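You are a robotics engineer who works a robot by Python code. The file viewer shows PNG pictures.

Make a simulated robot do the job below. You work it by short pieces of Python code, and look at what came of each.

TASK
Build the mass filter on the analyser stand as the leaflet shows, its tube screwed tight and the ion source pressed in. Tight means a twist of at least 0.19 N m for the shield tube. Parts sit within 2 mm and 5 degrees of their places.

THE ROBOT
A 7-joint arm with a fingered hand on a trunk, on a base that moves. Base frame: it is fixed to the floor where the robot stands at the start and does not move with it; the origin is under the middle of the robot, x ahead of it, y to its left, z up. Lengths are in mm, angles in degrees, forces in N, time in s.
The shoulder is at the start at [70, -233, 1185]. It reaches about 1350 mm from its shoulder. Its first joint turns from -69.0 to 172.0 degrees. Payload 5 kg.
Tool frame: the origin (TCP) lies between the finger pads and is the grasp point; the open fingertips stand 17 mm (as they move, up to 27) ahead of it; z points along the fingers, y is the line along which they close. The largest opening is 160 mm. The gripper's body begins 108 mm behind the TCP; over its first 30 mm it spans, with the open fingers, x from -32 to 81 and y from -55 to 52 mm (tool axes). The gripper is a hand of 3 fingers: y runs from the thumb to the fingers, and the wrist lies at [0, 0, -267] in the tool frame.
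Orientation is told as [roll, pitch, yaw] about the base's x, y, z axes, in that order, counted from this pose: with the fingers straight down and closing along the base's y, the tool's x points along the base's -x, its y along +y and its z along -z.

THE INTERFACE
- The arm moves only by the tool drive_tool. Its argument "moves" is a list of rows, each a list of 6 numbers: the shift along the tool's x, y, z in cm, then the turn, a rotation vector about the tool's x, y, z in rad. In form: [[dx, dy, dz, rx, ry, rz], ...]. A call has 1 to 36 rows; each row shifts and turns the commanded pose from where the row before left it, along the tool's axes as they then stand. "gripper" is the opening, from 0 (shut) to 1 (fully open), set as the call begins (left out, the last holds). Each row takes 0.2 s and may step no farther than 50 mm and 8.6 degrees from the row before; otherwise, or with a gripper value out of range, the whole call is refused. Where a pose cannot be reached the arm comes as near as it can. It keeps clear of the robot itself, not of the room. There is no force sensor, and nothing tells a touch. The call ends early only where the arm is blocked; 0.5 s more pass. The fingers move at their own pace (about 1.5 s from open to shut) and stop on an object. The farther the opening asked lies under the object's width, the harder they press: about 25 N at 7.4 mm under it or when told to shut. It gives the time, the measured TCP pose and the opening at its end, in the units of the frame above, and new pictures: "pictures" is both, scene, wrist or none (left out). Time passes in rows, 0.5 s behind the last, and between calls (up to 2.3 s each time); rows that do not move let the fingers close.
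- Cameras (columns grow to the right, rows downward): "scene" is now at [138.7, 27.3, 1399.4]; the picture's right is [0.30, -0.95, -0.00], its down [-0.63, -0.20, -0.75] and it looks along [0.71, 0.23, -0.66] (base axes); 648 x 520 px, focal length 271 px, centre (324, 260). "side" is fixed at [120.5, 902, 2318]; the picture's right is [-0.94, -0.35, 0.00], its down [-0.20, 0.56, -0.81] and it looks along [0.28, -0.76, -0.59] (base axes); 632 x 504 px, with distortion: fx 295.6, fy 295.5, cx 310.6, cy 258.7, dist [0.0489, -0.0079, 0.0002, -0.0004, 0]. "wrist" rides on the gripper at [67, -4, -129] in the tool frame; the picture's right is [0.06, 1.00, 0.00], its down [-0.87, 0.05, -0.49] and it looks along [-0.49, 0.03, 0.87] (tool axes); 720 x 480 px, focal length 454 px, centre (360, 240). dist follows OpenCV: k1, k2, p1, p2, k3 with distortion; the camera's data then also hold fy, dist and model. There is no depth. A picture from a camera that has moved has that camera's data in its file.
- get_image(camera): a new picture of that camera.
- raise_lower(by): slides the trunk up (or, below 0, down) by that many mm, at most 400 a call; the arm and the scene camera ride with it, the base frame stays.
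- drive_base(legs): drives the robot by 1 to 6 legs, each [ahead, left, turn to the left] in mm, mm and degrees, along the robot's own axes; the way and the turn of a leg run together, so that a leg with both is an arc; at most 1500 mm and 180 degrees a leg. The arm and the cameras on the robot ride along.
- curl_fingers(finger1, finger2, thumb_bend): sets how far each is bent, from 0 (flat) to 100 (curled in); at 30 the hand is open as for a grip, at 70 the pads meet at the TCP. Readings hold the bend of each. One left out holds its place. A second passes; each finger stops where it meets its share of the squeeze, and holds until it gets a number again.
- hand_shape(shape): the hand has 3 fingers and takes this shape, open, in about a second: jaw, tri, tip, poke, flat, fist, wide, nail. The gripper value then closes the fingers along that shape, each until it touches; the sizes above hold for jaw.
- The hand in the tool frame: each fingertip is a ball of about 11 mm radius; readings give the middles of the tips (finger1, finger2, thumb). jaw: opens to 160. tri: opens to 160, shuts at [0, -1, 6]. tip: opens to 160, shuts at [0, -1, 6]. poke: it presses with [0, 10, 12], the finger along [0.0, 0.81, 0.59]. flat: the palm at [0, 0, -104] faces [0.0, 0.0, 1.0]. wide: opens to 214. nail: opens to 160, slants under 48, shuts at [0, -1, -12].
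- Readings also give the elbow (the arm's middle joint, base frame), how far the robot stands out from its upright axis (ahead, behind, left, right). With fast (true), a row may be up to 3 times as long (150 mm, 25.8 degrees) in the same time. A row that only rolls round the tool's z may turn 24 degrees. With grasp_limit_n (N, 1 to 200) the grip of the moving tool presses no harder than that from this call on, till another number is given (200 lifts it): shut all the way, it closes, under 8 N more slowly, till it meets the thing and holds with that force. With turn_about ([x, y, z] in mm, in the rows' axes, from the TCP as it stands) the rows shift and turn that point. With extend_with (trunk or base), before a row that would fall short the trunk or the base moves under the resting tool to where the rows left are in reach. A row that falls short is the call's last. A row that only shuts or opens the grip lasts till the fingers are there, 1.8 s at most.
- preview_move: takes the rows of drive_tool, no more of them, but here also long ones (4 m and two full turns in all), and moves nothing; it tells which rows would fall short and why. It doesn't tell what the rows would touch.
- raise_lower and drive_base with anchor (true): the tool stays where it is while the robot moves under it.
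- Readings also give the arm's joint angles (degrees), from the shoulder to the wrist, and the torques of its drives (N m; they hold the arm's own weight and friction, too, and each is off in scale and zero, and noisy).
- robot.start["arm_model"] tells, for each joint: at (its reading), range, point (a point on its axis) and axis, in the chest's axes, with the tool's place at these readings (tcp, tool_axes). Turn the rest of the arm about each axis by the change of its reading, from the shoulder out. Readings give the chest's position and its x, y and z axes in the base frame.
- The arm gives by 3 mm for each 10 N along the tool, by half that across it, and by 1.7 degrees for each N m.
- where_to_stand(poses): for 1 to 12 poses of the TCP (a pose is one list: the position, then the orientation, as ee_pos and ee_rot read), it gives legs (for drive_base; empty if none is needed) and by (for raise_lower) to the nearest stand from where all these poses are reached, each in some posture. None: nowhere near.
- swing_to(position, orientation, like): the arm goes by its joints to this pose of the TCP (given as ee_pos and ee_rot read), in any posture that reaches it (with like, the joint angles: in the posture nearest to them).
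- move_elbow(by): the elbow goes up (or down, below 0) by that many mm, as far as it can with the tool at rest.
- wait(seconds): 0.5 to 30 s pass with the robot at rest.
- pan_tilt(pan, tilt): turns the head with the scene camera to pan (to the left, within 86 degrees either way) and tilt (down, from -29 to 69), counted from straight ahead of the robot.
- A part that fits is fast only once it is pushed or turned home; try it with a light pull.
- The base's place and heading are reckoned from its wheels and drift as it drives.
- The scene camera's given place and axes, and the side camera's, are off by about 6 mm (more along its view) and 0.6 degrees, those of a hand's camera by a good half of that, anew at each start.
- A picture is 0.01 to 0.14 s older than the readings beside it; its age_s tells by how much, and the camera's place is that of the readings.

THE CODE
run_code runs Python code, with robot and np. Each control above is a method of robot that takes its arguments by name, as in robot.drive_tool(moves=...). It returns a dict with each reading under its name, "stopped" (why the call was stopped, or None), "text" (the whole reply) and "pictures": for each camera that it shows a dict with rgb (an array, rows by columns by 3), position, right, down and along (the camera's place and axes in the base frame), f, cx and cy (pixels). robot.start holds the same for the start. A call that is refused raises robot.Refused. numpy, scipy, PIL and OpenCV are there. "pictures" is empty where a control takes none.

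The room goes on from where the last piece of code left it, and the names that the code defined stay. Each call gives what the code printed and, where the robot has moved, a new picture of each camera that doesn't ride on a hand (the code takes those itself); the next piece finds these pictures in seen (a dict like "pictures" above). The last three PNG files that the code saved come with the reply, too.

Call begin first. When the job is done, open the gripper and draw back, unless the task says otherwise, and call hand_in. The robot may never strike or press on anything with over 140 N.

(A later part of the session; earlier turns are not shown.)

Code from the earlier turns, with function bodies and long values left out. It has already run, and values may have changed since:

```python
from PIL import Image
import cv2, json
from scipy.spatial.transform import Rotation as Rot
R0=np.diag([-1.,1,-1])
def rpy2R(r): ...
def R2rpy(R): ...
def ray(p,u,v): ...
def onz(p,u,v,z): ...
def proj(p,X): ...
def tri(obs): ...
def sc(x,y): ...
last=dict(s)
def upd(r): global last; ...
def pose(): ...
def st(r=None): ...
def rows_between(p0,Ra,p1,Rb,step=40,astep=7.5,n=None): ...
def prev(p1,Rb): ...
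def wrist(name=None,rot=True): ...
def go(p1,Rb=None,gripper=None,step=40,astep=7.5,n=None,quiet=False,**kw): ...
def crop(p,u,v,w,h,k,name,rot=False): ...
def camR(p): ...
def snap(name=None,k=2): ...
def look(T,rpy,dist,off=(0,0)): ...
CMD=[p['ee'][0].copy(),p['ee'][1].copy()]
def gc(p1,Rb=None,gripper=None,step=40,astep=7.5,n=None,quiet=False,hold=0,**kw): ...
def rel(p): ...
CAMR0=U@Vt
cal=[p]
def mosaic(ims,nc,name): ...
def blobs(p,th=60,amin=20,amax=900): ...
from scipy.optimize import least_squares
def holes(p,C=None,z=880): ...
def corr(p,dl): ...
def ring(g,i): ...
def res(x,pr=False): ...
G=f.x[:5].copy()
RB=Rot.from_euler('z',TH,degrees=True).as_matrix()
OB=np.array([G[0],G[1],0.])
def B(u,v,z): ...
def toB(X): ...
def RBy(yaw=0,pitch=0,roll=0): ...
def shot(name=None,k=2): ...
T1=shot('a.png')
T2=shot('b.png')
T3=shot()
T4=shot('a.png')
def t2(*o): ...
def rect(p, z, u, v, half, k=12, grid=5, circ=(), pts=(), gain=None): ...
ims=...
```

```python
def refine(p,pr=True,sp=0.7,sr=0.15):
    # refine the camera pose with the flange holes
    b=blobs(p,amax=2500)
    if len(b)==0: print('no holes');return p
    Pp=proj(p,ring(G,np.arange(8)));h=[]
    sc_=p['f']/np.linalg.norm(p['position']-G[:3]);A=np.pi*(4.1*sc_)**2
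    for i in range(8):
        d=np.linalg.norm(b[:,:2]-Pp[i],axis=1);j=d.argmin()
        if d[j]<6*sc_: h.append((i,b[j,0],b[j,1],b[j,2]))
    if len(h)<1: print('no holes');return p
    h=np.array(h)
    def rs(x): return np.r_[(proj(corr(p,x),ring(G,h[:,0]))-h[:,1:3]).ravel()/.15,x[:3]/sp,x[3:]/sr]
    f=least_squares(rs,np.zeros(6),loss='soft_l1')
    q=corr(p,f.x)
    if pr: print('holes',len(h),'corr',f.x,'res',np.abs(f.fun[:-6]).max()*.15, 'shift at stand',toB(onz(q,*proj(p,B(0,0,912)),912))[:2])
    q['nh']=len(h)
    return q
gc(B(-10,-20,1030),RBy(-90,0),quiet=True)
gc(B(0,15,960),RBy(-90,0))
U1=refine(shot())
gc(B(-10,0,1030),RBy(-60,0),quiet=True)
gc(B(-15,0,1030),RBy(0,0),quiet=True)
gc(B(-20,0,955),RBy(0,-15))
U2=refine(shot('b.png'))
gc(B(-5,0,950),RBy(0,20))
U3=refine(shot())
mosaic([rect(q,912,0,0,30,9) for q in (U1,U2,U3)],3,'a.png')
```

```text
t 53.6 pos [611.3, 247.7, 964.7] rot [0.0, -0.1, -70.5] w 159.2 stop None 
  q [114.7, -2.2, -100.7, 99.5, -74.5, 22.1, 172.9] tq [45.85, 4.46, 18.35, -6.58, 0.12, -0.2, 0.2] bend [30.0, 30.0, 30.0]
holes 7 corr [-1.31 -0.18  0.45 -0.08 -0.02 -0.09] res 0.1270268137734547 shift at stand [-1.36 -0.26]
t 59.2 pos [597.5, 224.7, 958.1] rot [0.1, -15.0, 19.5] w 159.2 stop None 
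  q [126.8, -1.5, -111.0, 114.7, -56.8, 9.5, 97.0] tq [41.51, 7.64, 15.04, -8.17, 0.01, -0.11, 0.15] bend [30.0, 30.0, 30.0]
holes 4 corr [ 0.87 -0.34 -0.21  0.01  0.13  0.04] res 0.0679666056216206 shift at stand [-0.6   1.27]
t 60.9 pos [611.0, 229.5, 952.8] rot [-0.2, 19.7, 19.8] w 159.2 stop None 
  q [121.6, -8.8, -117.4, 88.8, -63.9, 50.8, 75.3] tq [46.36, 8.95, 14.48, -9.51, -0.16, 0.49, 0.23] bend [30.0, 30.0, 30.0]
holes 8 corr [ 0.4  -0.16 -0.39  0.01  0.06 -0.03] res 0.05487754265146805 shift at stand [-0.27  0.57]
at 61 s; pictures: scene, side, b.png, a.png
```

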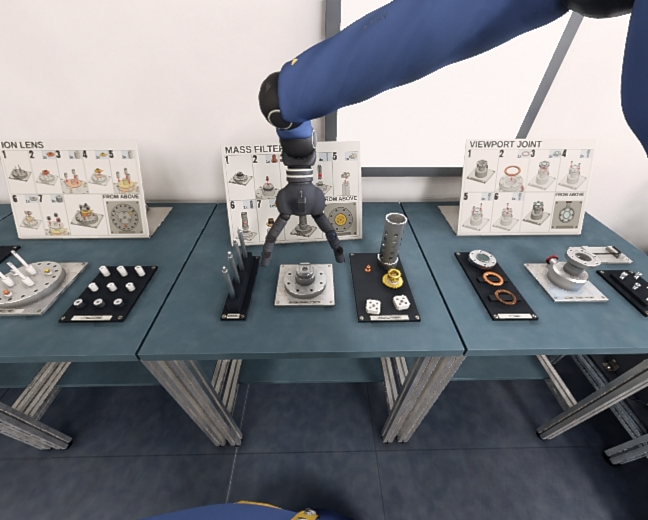

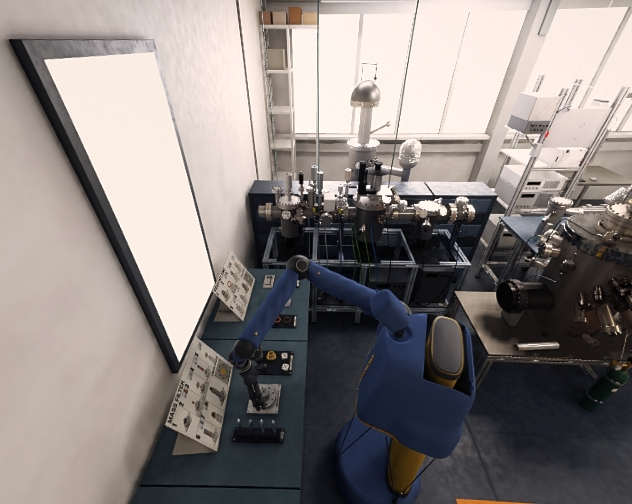

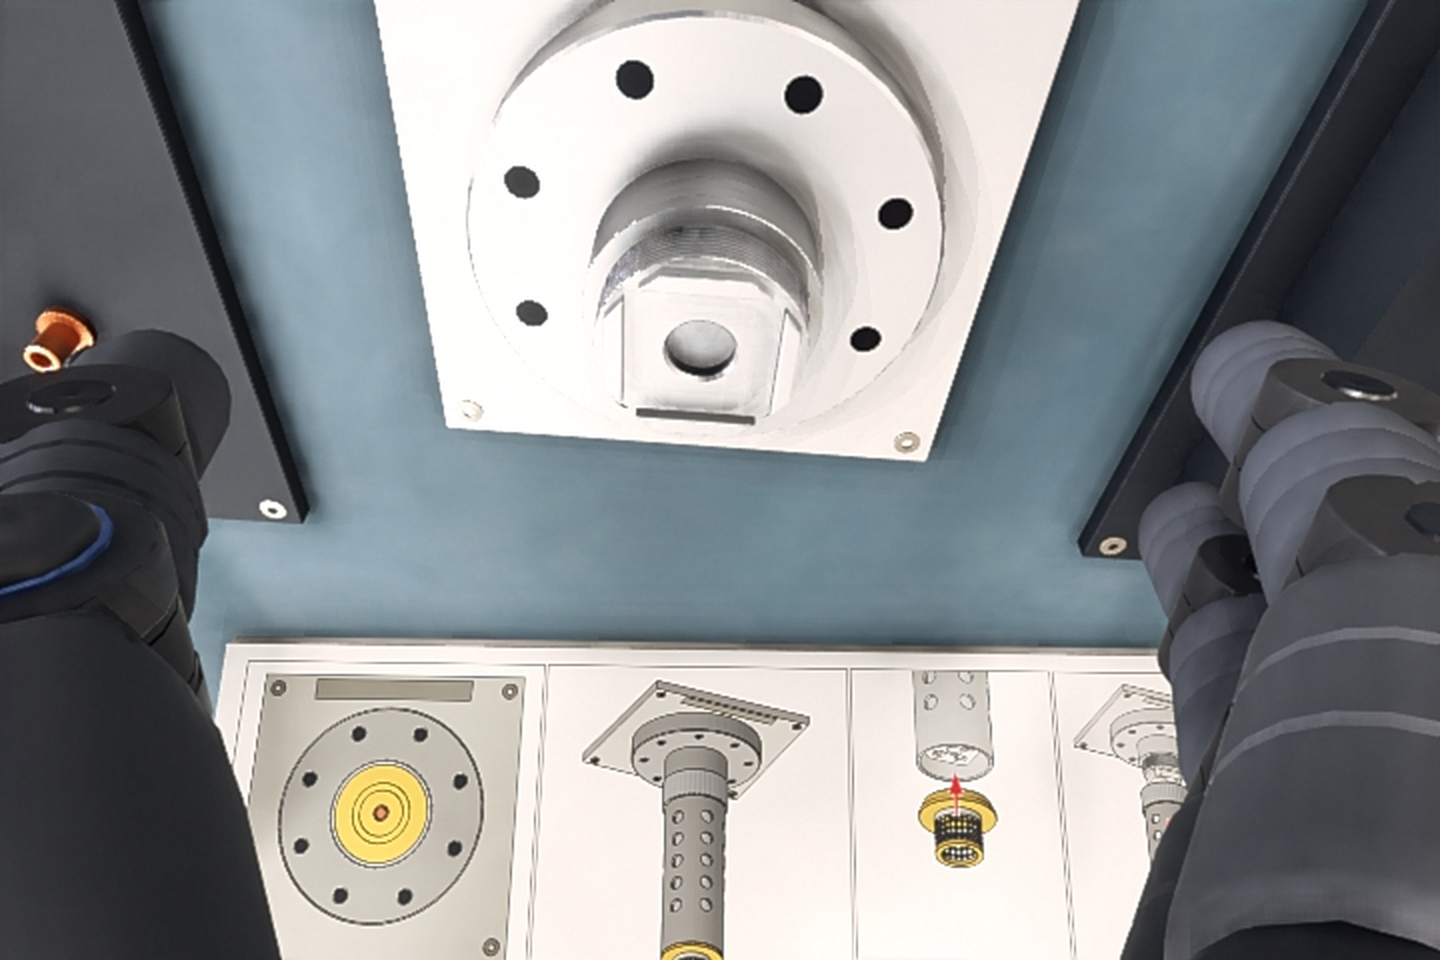

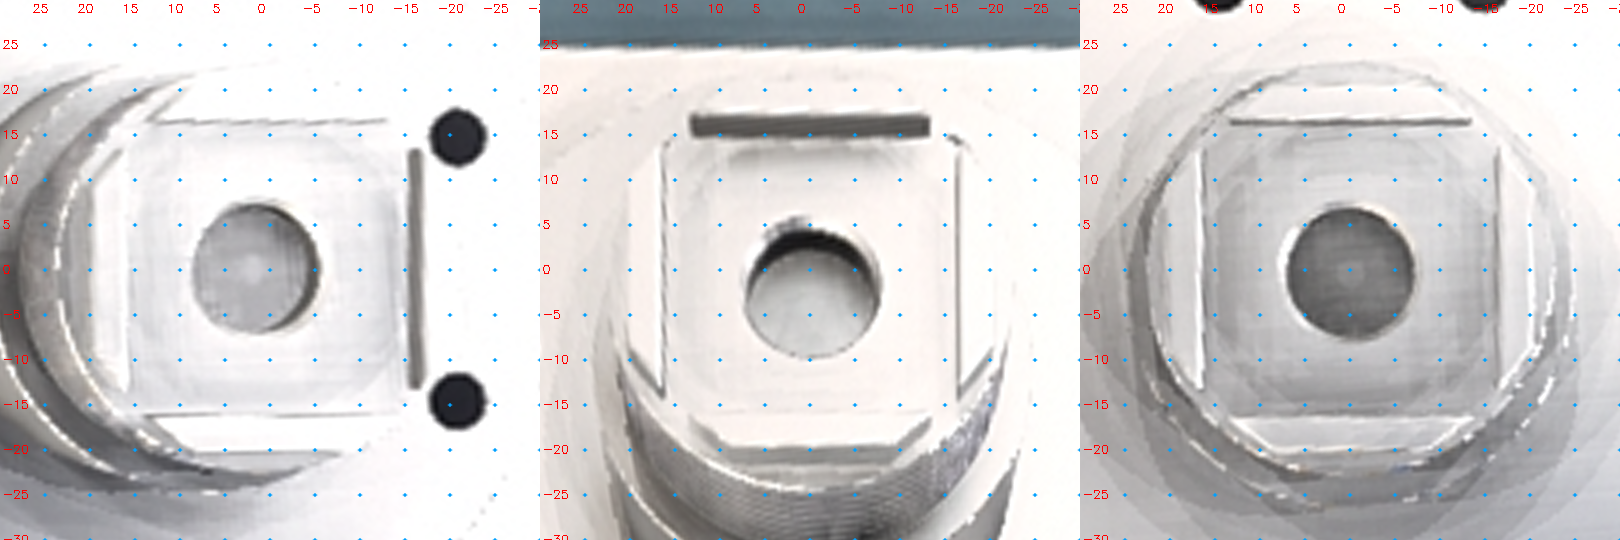

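```python
gc(B(-10,0,1050),RBy(0,0),quiet=True)
gc(B(-10,100,1060),RBy(70,0),quiet=True)
gc(B(-10,150,1055),RBy(90,0))
Q1=shot('a.png')
gc(B(-10,110,1000),RBy(90,-30))
Q2=shot('b.png')
```

```text
t 66.8 pos [556.4, 367.5, 1057.2] rot [-0.1, 0.3, 109.5] w 159.2 stop None 
  q [132.2, -14.9, -105.8, 91.1, -60.8, 39.6, 1.2] tq [38.46, 18.21, 15.08, -11.42, 0.12, 0.05, 0.25] bend [30.0, 30.0, 30.0]
t 68.7 pos [570.3, 329.0, 1001.3] rot [-0.5, -29.8, 110.0] w 159.2 stop None 
  q [113.8, 6.8, -102.1, 106.6, -42.6, 21.5, 1.7] tq [46.34, 3.17, 20.25, -5.33, 1.84, 0.0, 0.27] bend [30.0, 30.0, 30.0]
at 69 s; pictures: scene, side, a.png, b.png
```

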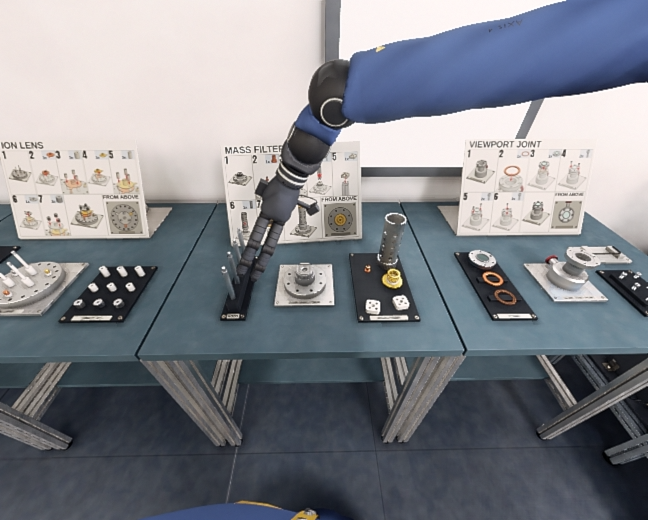

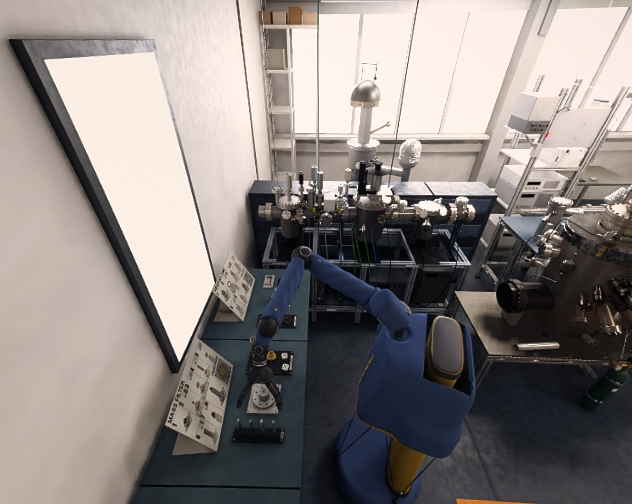

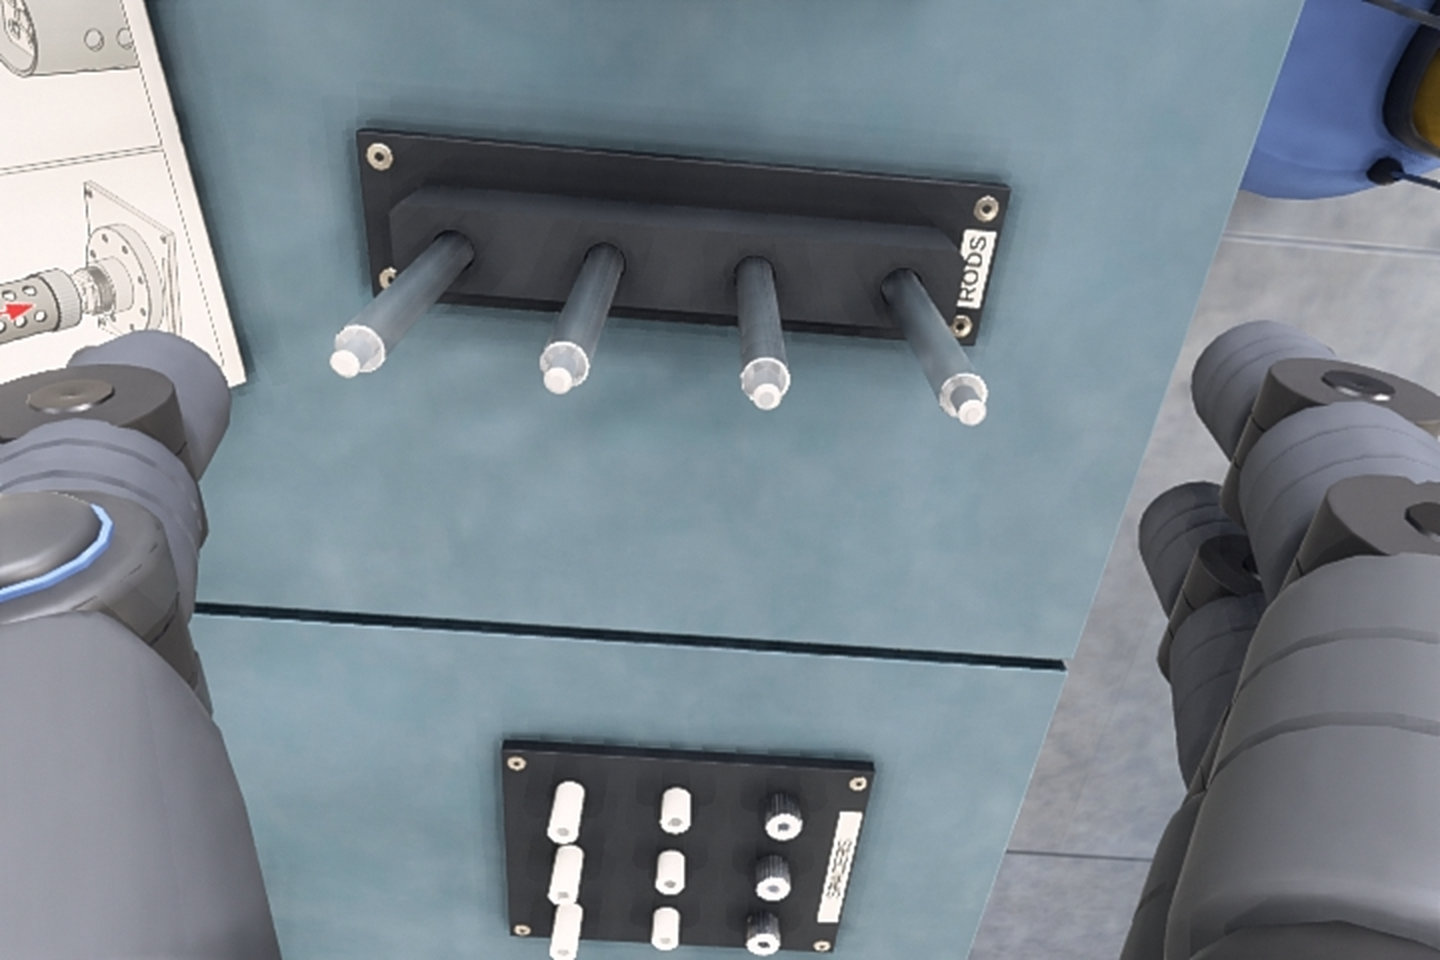

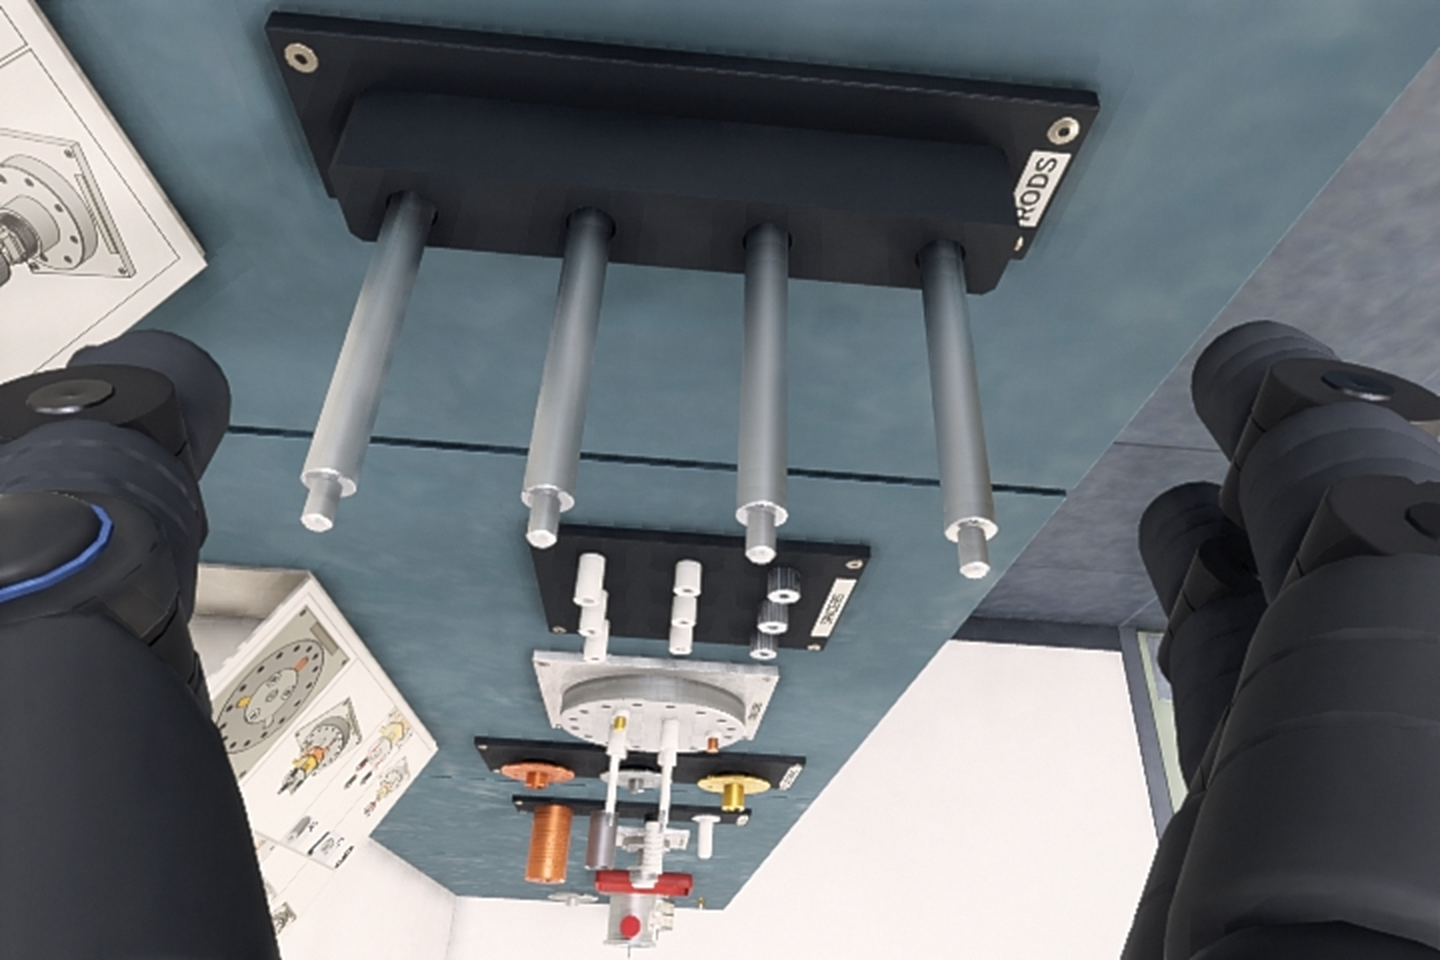

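```python
for a,b in [((344,364),(316,521)),((557,380),(541,538)),((767,397),(761,553)),((971,412),(974,569))]: print('top',t2((Q1,*a),(Q2,*b)))
for a,b in [((359,349),(328,482)),((565,365),(547,498)),((766,381),(762,513)),((964,395),(971,528))]: print('sh',t2((Q1,*a),(Q2,*b)))
for a,b in [((451,250),(411,208)),((603,262),(589,223)),((754,275),(767,238)),((902,288),(940,254))]: print('rack',t2((Q1,*a),(Q2,*b)))
print(t2((Q1,379,156),(Q2,301,58)),t2((Q1,986,208),(Q2,1063,131)))
mosaic([rect(Q1,981,-25,170,12,20,2),rect(Q1,990.5,-25,170,12,20,2),rect(Q2,981,-25,170,12,20,2)],3,'a.png')
```

```text
top (array([ 73.8 , 168.26, 989.82]), [[-0.6, -0.1], [0.7, -0.0]])
top (array([ 24.3 , 168.04, 990.17]), [[-0.2, -0.0], [0.2, 0.0]])
top (array([-25.21, 168.42, 989.8 ]), [[-0.1, -0.0], [0.1, 0.0]])
top (array([-74.12, 168.07, 990.16]), [[0.1, -0.0], [-0.1, -0.0]])
sh (array([ 73.88, 168.47, 979.63]), [[-0.6, -0.1], [0.7, -0.0]])
sh (array([ 24.23, 168.51, 979.59]), [[-0.7, -0.1], [0.7, 0.0]])
sh (array([-25.39, 168.78, 979.23]), [[-0.3, -0.0], [0.3, 0.0]])
sh (array([-74.84, 168.38, 979.36]), [[-0.4, 0.0], [0.4, 0.1]])
rack (array([ 74.15, 168.02, 891.5 ]), [[-0.1, -0.0], [0.1, 0.0]])
rack (array([ 24.8 , 167.85, 891.46]), [[-0.3, -0.0], [0.4, 0.0]])
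rack (array([-25.2 , 168.23, 890.83]), [[-0.2, -0.0], [0.3, 0.0]])
rack (array([-74.9 , 168.49, 890.89]), [[-0.3, 0.0], [0.3, 0.0]])
(array([105.31, 146.24, 861.21]), [[-0.4, -0.1], [0.6, 0.1]]) (array([-105.9 ,  146.01,  861.96]), [[-0.0, 0.0], [0.1, 0.0]])
at 69 s; pictures: a.png
```

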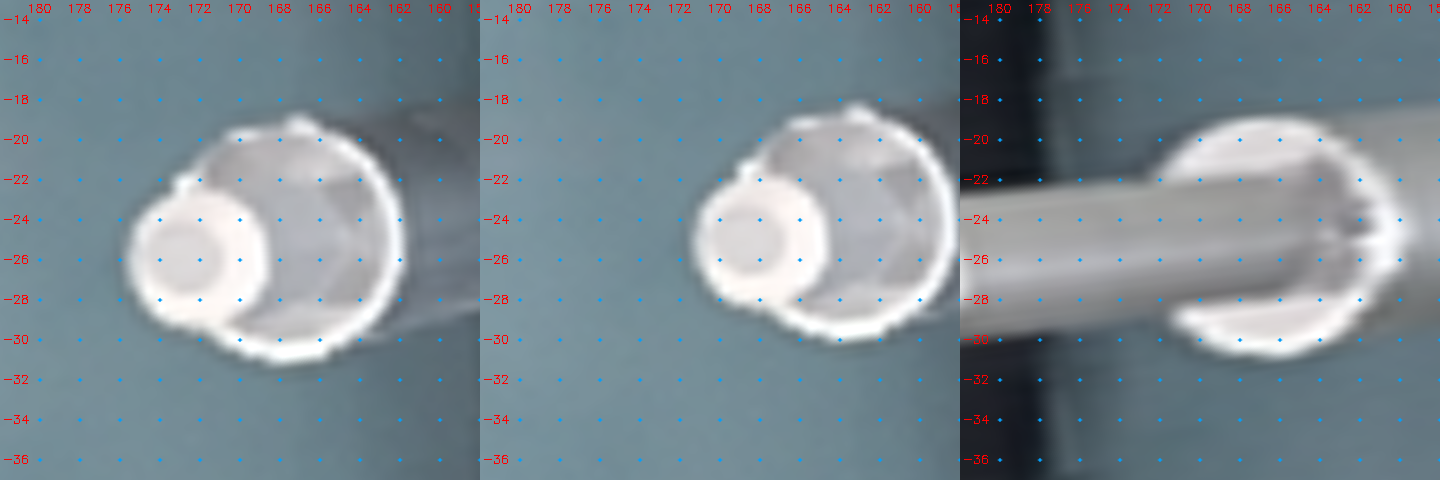

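```python
gc(B(-60,60,1060),RBy(60,0),quiet=True)
gc(B(-120,-20,1040),RBy(0,0),quiet=True)
gc(B(-160,-20,940),RBy(0,0),gripper=0.5)
FH=[]
for g in [0.5,0.35,0.22,0.12,0.05,0.0]:
    upd(robot.drive_tool(moves=[[0]*6],gripper=g))
    tips=[]
    for i in range(3):
        r=upd(robot.wait(seconds=0.5));tips.append(r['fingertips'])
    p=shot();p['tips']=np.mean(tips,0);FH.append(p);print(g,last['width'],last['bend'],p['tips'].round(1).tolist(),np.std(tips,0).mean())
allp=cal+[T1,T2,T3,T4,Q1,Q2]+FH
rr=np.array([np.r_[rel(c)] for c in cal]);print(rr.mean(0),rr.std(0))
rr=np.array([np.r_[rel(c)] for c in [T1,T2,T3,T4,Q1,Q2]+FH]);print(rr.mean(0),rr.std(0))
CT=rr.mean(0)
def toolcam(ct):
    Rm=Rot.from_rotvec(np.radians(ct[3:])).as_matrix()@CAMR0
    return dict(position=ct[:3].copy(),right=Rm[:,0],down=Rm[:,1],along=Rm[:,2],f=454.2,cx=360.,cy=240.)
def sil(tc,c,r,n=72):
    d=c-tc['position'];L=np.linalg.norm(d);d=d/L
    a=np.cross(d,[1,0,0]);a/=np.linalg.norm(a);b=np.cross(d,a);t=np.linspace(0,2*np.pi,n,endpoint=False)
    return proj(tc,c-d*r*r/L+r*np.sqrt(1-r*r/L/L)*(np.outer(np.cos(t),a)+np.outer(np.sin(t),b)))
def drawtips(p,tc,rs=(11,11,12),box=(160,100,400,220),k=2):
    x0,y0,w,h=box
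    im=cv2.resize(p['rgb'][y0:y0+h,x0:x0+w],None,fx=k,fy=k,interpolation=cv2.INTER_CUBIC)
    for c,r in zip(p['tips'],rs):
        q=(sil(tc,c,r)-[x0,y0]+.5)*k-.5
        cv2.polylines(im,[np.round(q*16).astype(np.int32)],True,(255,0,0),1,cv2.LINE_AA,4)
    return im
mosaic([drawtips(p,toolcam(CT)) for p in FH],2,'a.png')
```

```text
t 74.7 pos [473.2, 160.3, 941.1] rot [-0.1, -0.4, 20.0] w 78.9 stop None 
  q [119.6, 3.5, -101.9, 124.1, -65.3, 18.4, 101.7] tq [40.35, 4.46, 16.9, -5.61, 0.09, 0.25, 0.27] bend [52.0, 52.0, 49.0]
0.5 79.9 [50.0, 50.0, 50.0] [[14.6, 51.3, 5.8], [-14.9, 50.7, 6.4], [-1.0, -52.0, 5.4]] 1.7763568394002505e-15
0.35 55.9 [56.0, 56.0, 56.0] [[14.6, 37.5, 5.2], [-15.0, 38.1, 6.1], [-0.1, -40.2, 5.1]] 1.0022846750088219e-16
0.22 34.6 [61.0, 61.0, 61.0] [[15.2, 27.7, 7.7], [-15.1, 28.1, 7.6], [-0.3, -30.0, 4.8]] 6.908054375445419e-16
0.12 19.4 [65.0, 65.0, 65.0] [[14.9, 20.1, 5.6], [-15.2, 20.3, 5.5], [0.6, -21.4, 3.7]] 7.401486830834377e-16
0.05 6.3 [68.0, 68.0, 68.0] [[14.9, 14.4, 7.1], [-14.8, 13.2, 6.5], [0.5, -15.9, 5.3]] 4.934324553889585e-16
0.0 0.0 [72.0, 72.0, 72.0] [[15.1, 3.4, 3.5], [-15.0, 3.7, 3.1], [-0.4, -3.7, 2.3]] 1.0485439677015367e-16
[  65.44   -5.12 -129.28    0.03   -0.07   -0.18] [1.09 1.13 0.81 0.09 0.07 0.05]
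[  67.47   -3.09 -130.78   -0.03   -0.02   -0.74] [0.69 1.34 0.8  0.03 0.04 0.06]
at 91 s; pictures: scene, side, a.png
```

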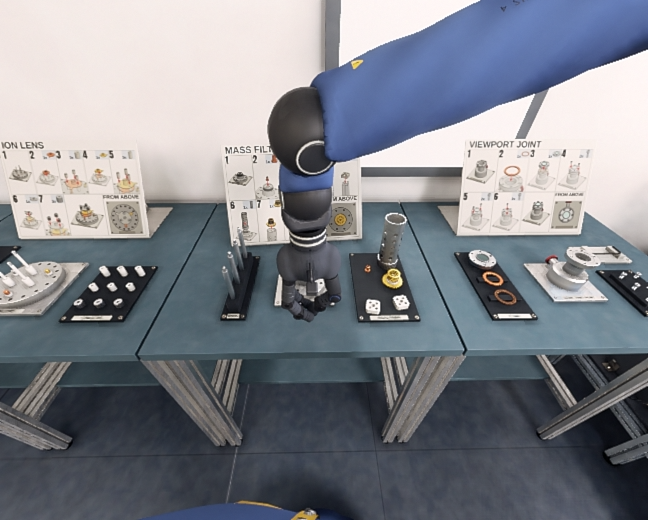

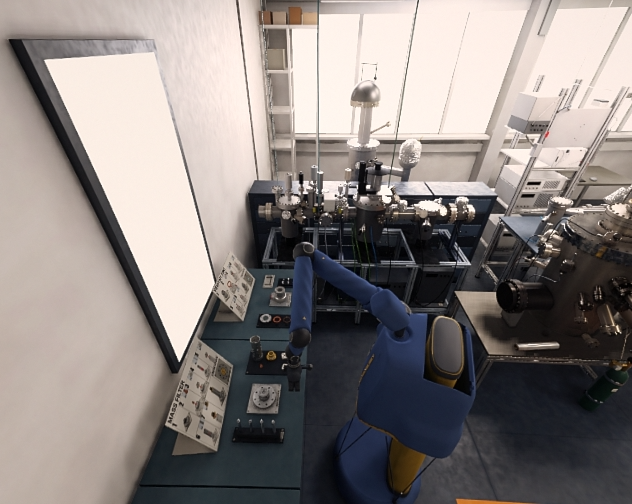

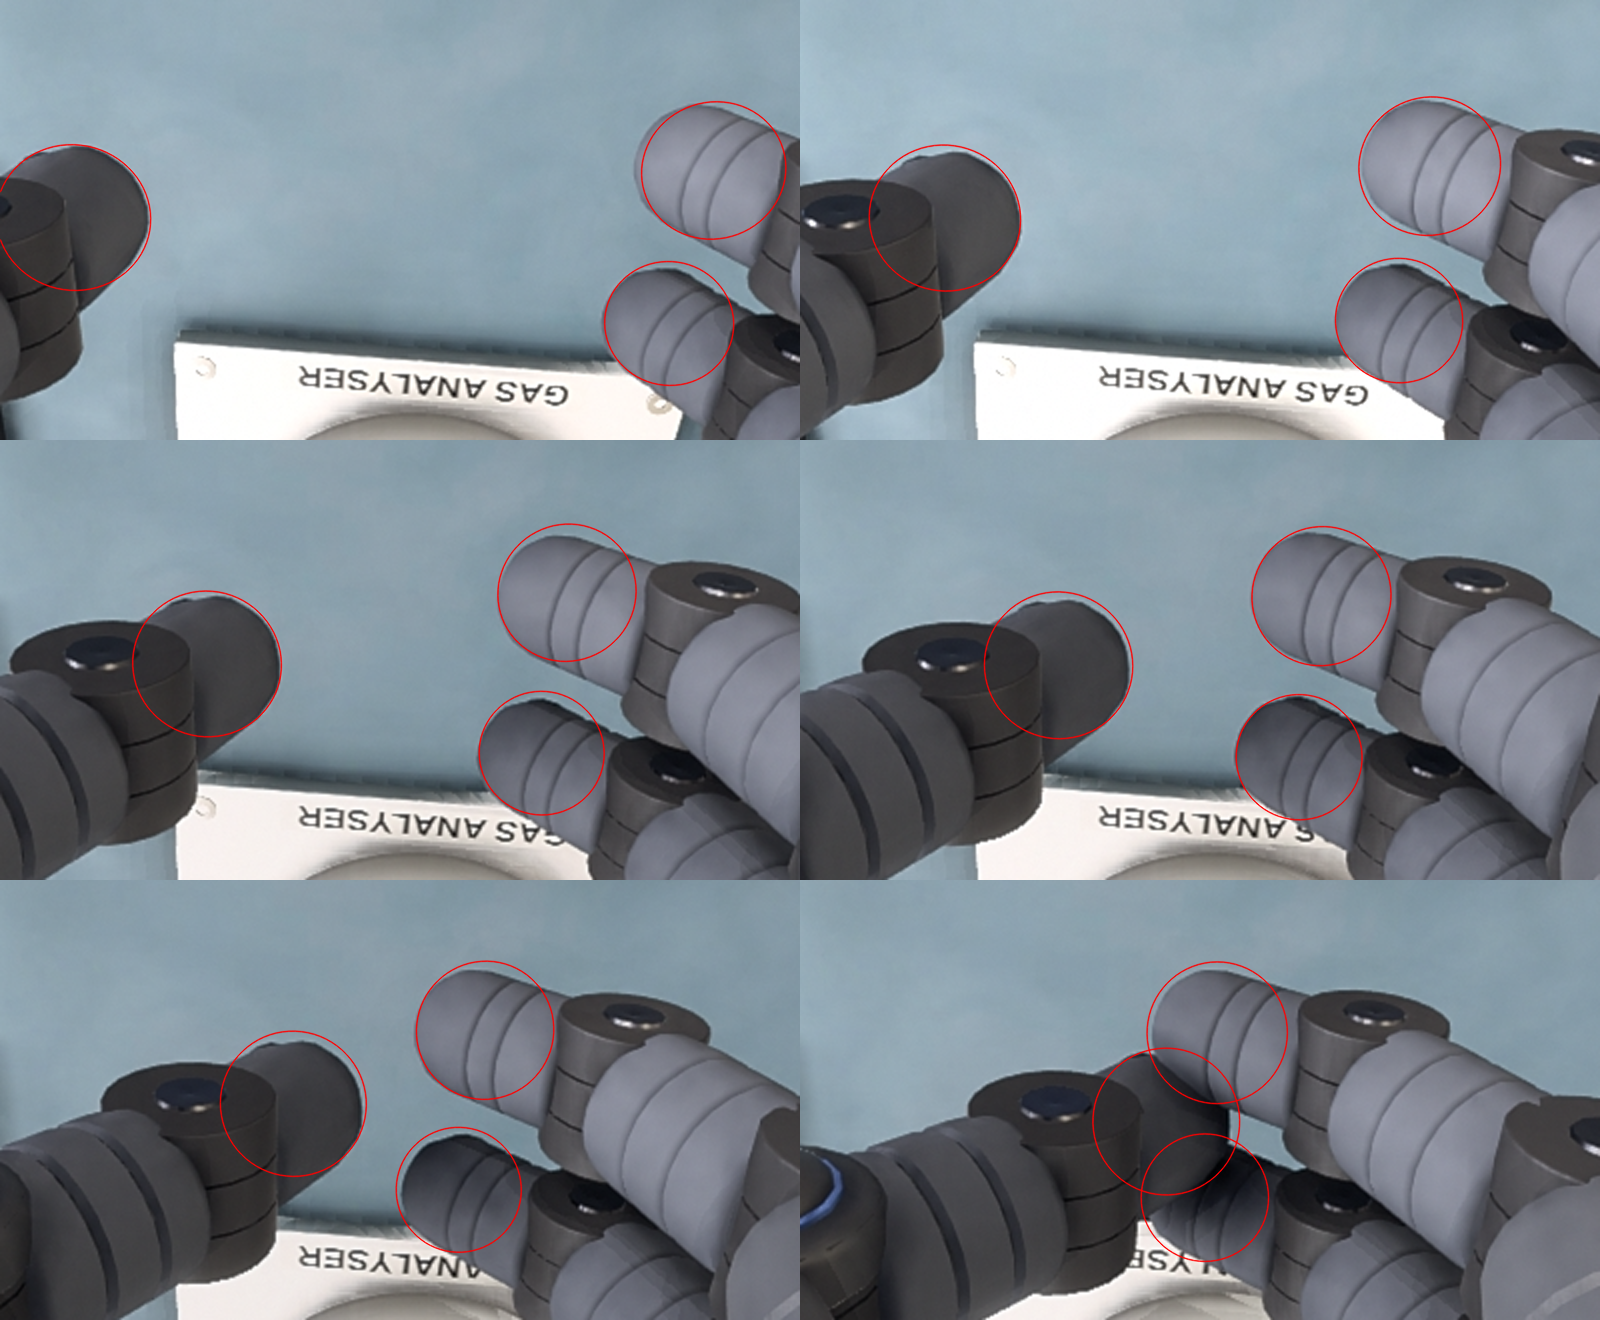

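```python
CT=np.array([68,-3,-131,-0.03,-0.03,-0.74]);TC=toolcam(CT);RTC=camR(TC)
def tcp(p):
    R=camR(p)@RTC.T;U,_,Vt=np.linalg.svd(R);R=U@Vt
    return p['position']-R@CT[:3],R
S=[T1,T2,T3,T4,U1,U2,U3,Q1,Q2,FH[0],FH[-1]]
rv=np.array([np.degrees(Rot.from_matrix(tcp(p)[1]@p['cmd'][1].T).as_rotvec()) for p in S]);print(rv)
Rt=Rot.from_rotvec(np.radians(rv.mean(0))).as_matrix()
dd=np.array([tcp(p)[0]-Rt@p['cmd'][0] for p in S]);print(dd-dd.mean(0))
print(np.array([tcp(p)[0]-p['ee'][0] for p in S]))
print([p['rd']['robot x, y, heading'] for p in S])
```

```text
[[ 0.11 -0.22  0.99]
 [ 0.27  0.05  1.05]
 [ 0.1  -0.22  1.03]
 [-0.13 -0.27  0.72]
 [-0.11 -0.02  0.7 ]
 [ 0.24 -0.06  0.76]
 [ 0.02 -0.27  1.05]
 [-0.21 -0.16  0.66]
 [-0.09 -0.42  0.82]
 [ 0.04 -0.38  1.15]
 [ 0.04 -0.38  1.15]]
[[-0.29 -0.29 -0.3 ]
 [-1.36 -1.14 -0.98]
 [-0.37  0.63  0.29]
 [ 0.45  2.19  2.75]
 [ 0.74  1.44  2.37]
 [ 0.11 -0.12  0.91]
 [-0.65  0.42 -0.13]
 [-0.13 -2.54 -1.42]
 [ 0.3  -3.8  -0.49]
 [ 0.6   1.61 -1.5 ]
 [ 0.6   1.61 -1.49]]
[[ 1.28 -2.21 -0.16]
 [ 1.39 -1.22 -0.32]
 [ 2.38  0.67  1.04]
 [ 2.69  0.81  1.28]
 [ 1.7  -0.57  0.1 ]
 [ 1.13 -0.01  0.18]
 [ 1.01  0.81 -0.51]
 [ 0.36 -0.71 -1.34]
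 [ 0.6  -1.1   0.52]
 [ 0.96  0.01 -0.72]
 [ 0.97  0.01 -0.72]]
[[0.3, -1.2, 0.2], [0.3, -1.2, 0.2], [0.3, -1.2, 0.2], [0.3, -1.3, 0.2], [0.3, -1.2, 0.2], [0.3, -1.2, 0.2], [0.3, -1.2, 0.2], [0.3, -1.2, 0.2], [0.3, -1.3, 0.2], [0.3, -1.2, 0.2], [0.3, -1.2, 0.2]]
at 91 s; pictures: none, as the robot has not moved
```

```python
def sync(ref=False,name=None,pr=False):
    p=shot(name)
    if ref:p=refine(p,pr)
    P,R=tcp(p);CMD[0]=P;CMD[1]=R
    return p
def Bang(R): return Rot.from_matrix(RB.T@R@R0).as_euler('xyz',degrees=True)
def show(p,pt=(0,0,0)):
    P,R=tcp(p);print('  pt',toB(P+R@np.array(pt,float)),'rpy',Bang(R),'w',last['width'],'tq',last['joint torques'])
def put(pt,X,R,**kw):
    kw.setdefault('quiet',True)
    return gc(np.asarray(X)-R@np.array(pt,float),R,**kw)
def grip(w,**kw):
    r=upd(robot.drive_tool(moves=[[0]*6],gripper=w/160,**kw));print('  grip',r['width'],r['bend'],r['fingertips'],r['stopped']);return r
def over(p,curves,box,k=4,col=(0,255,0)):
    x0,y0,w,h=[int(a) for a in box]
    M=np.array([[k,0,(.5-x0)*k-.5],[0,k,(.5-y0)*k-.5]],float)
    im=cv2.warpAffine(p['rgb'],M,(int(w*k),int(h*k)),flags=cv2.INTER_CUBIC)
    for c in curves:
        q=(proj(p,c)-[x0,y0]+.5)*k-.5
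        cv2.polylines(im,[np.round(q*16).astype(np.int32)],True,col,1,cv2.LINE_AA,4)
    return im
def circ(u,v,z,r,n=48):
    t=np.linspace(0,2*np.pi,n,endpoint=False);return np.stack([u+r*np.cos(t),v+r*np.sin(t),z+0*t],1)@RB.T+OB
def sv(im,n='a.png'): Image.fromarray(im).save(n)
sync()
PC=np.array([-7.84,-0.2,5.7]);RC=RBy(-64,0,2)
grip(26)
gc(B(-80,-60,980),RBy(-30),quiet=True)
put(PC,B(25,-135,960),RC)
p=sync();show(p,PC)
put(PC,B(44,-172,905),RC,step=20)
C1=sync(name='w.png');show(C1,PC);st()
sv(over(C1,[circ(45.8,-176,871.8,4),circ(45.8,-176,858.6,7)],(280,120,160,160),6))
```

```text
grip 26.7 [64.0, 64.0, 63.0] [[14.8, 23.2, 6.3], [-14.9, 22.5, 5.9], [-0.2, -24.9, 5.2]] None
  pt [  27.3  -134.76  961.54] rpy [  1.82   0.17 -64.17] w 26.8 tq [47.76, 2.48, 18.02, -6.42, 0.22, 0.11, 0.36]
  pt [  42.16 -174.05  905.88] rpy [  1.97   0.01 -64.15] w 26.8 tq [49.36, -0.51, 18.08, -5.67, 0.07, 0.12, 0.35]
t 95.9 pos [703.4, 83.0, 912.5] rot [2.0, 0.0, -45.3] w 26.8 stop None 
  q [115.1, 12.3, -112.4, 104.7, -66.4, 17.9, 137.1] tq [49.36, -0.51, 18.08, -5.67, 0.07, 0.12, 0.35] bend [64.0, 64.0, 63.0]
at 96 s; pictures: scene, side, w.png, a.png
```

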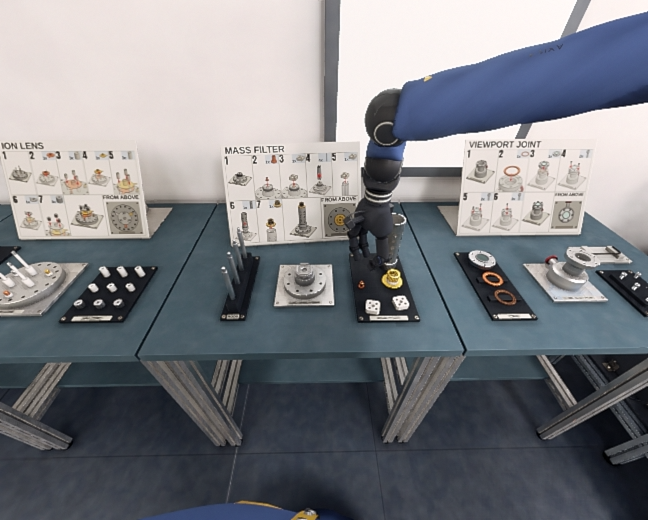

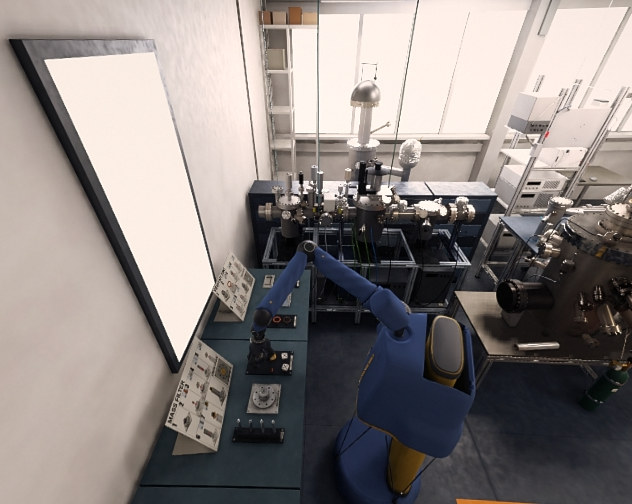

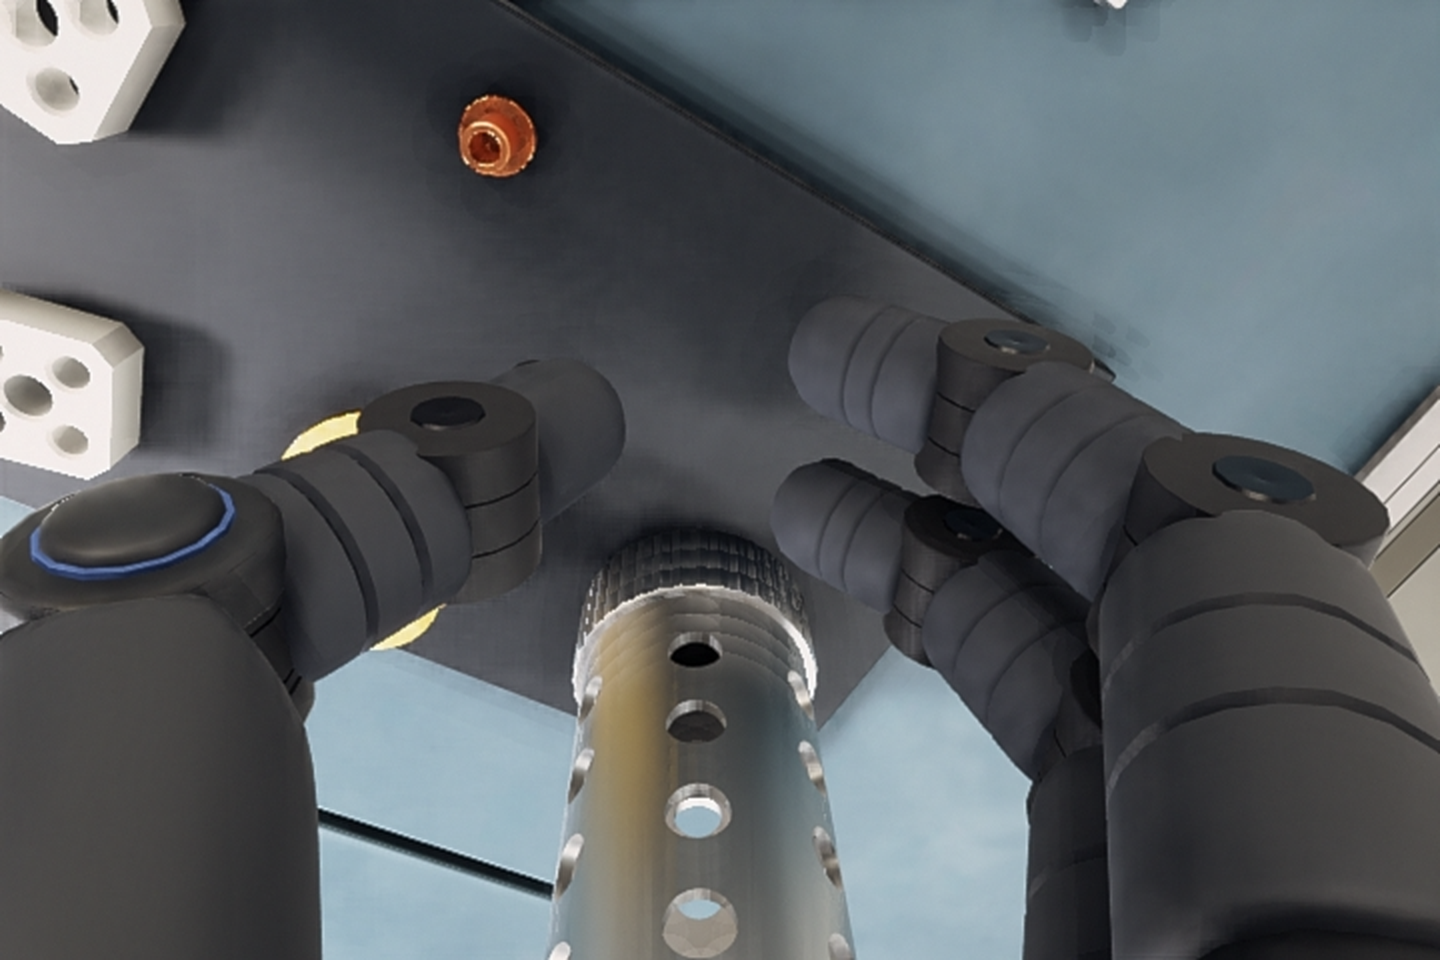

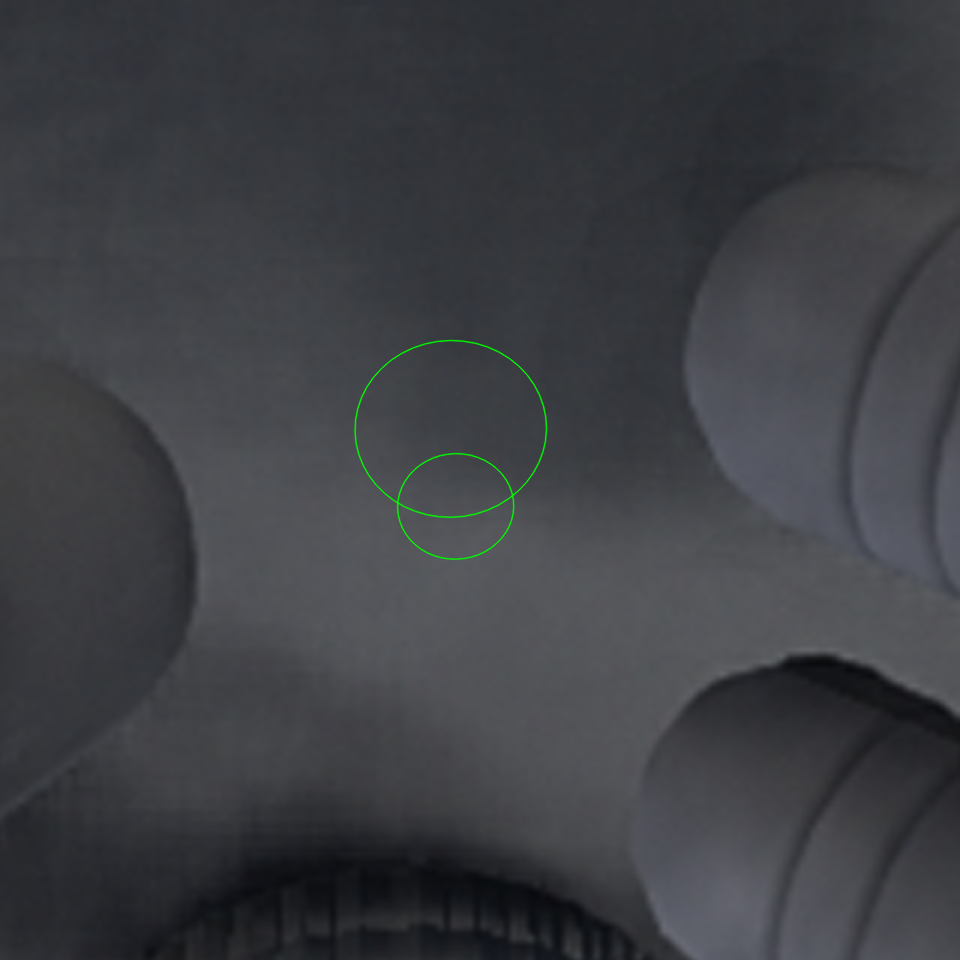

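```python
print(toB(onz(C1,486/2-.25,146/2-.25,871.8)),toB(onz(C1,497/2-.25,136/2-.25,858.6)))
put(PC,B(20,-140,950),RC)
put(PC,B(-25,-135,950),RBy(-80,0,2),gripper=0.5)
C2=sync(name='w.png');show(C2,PC)
cu=toB(onz(C1,486/2-.25,146/2-.25,871.8))
sv(over(C2,[circ(cu[0],cu[1],871.8,4),circ(cu[0],cu[1],858.6,7),circ(-89.3,-170.7,867.3,4.4),circ(-77.1,-242.4,867.3,4.4),circ(-2.7,-235.8,892,16),circ(74.7,-236.3,879.5,28)],(60,60,560,360),2.5))
```

```text
[ -14.48 -150.95  871.8 ] [ -14.69 -151.48  858.6 ]
  pt [ -25.15 -136.17  948.73] rpy [  2.66  -0.02 -79.79] w 78.9 tq [45.71, -0.51, 17.82, -6.15, 0.16, -0.09, 0.3]
at 98 s; pictures: scene, side, w.png, a.png
```

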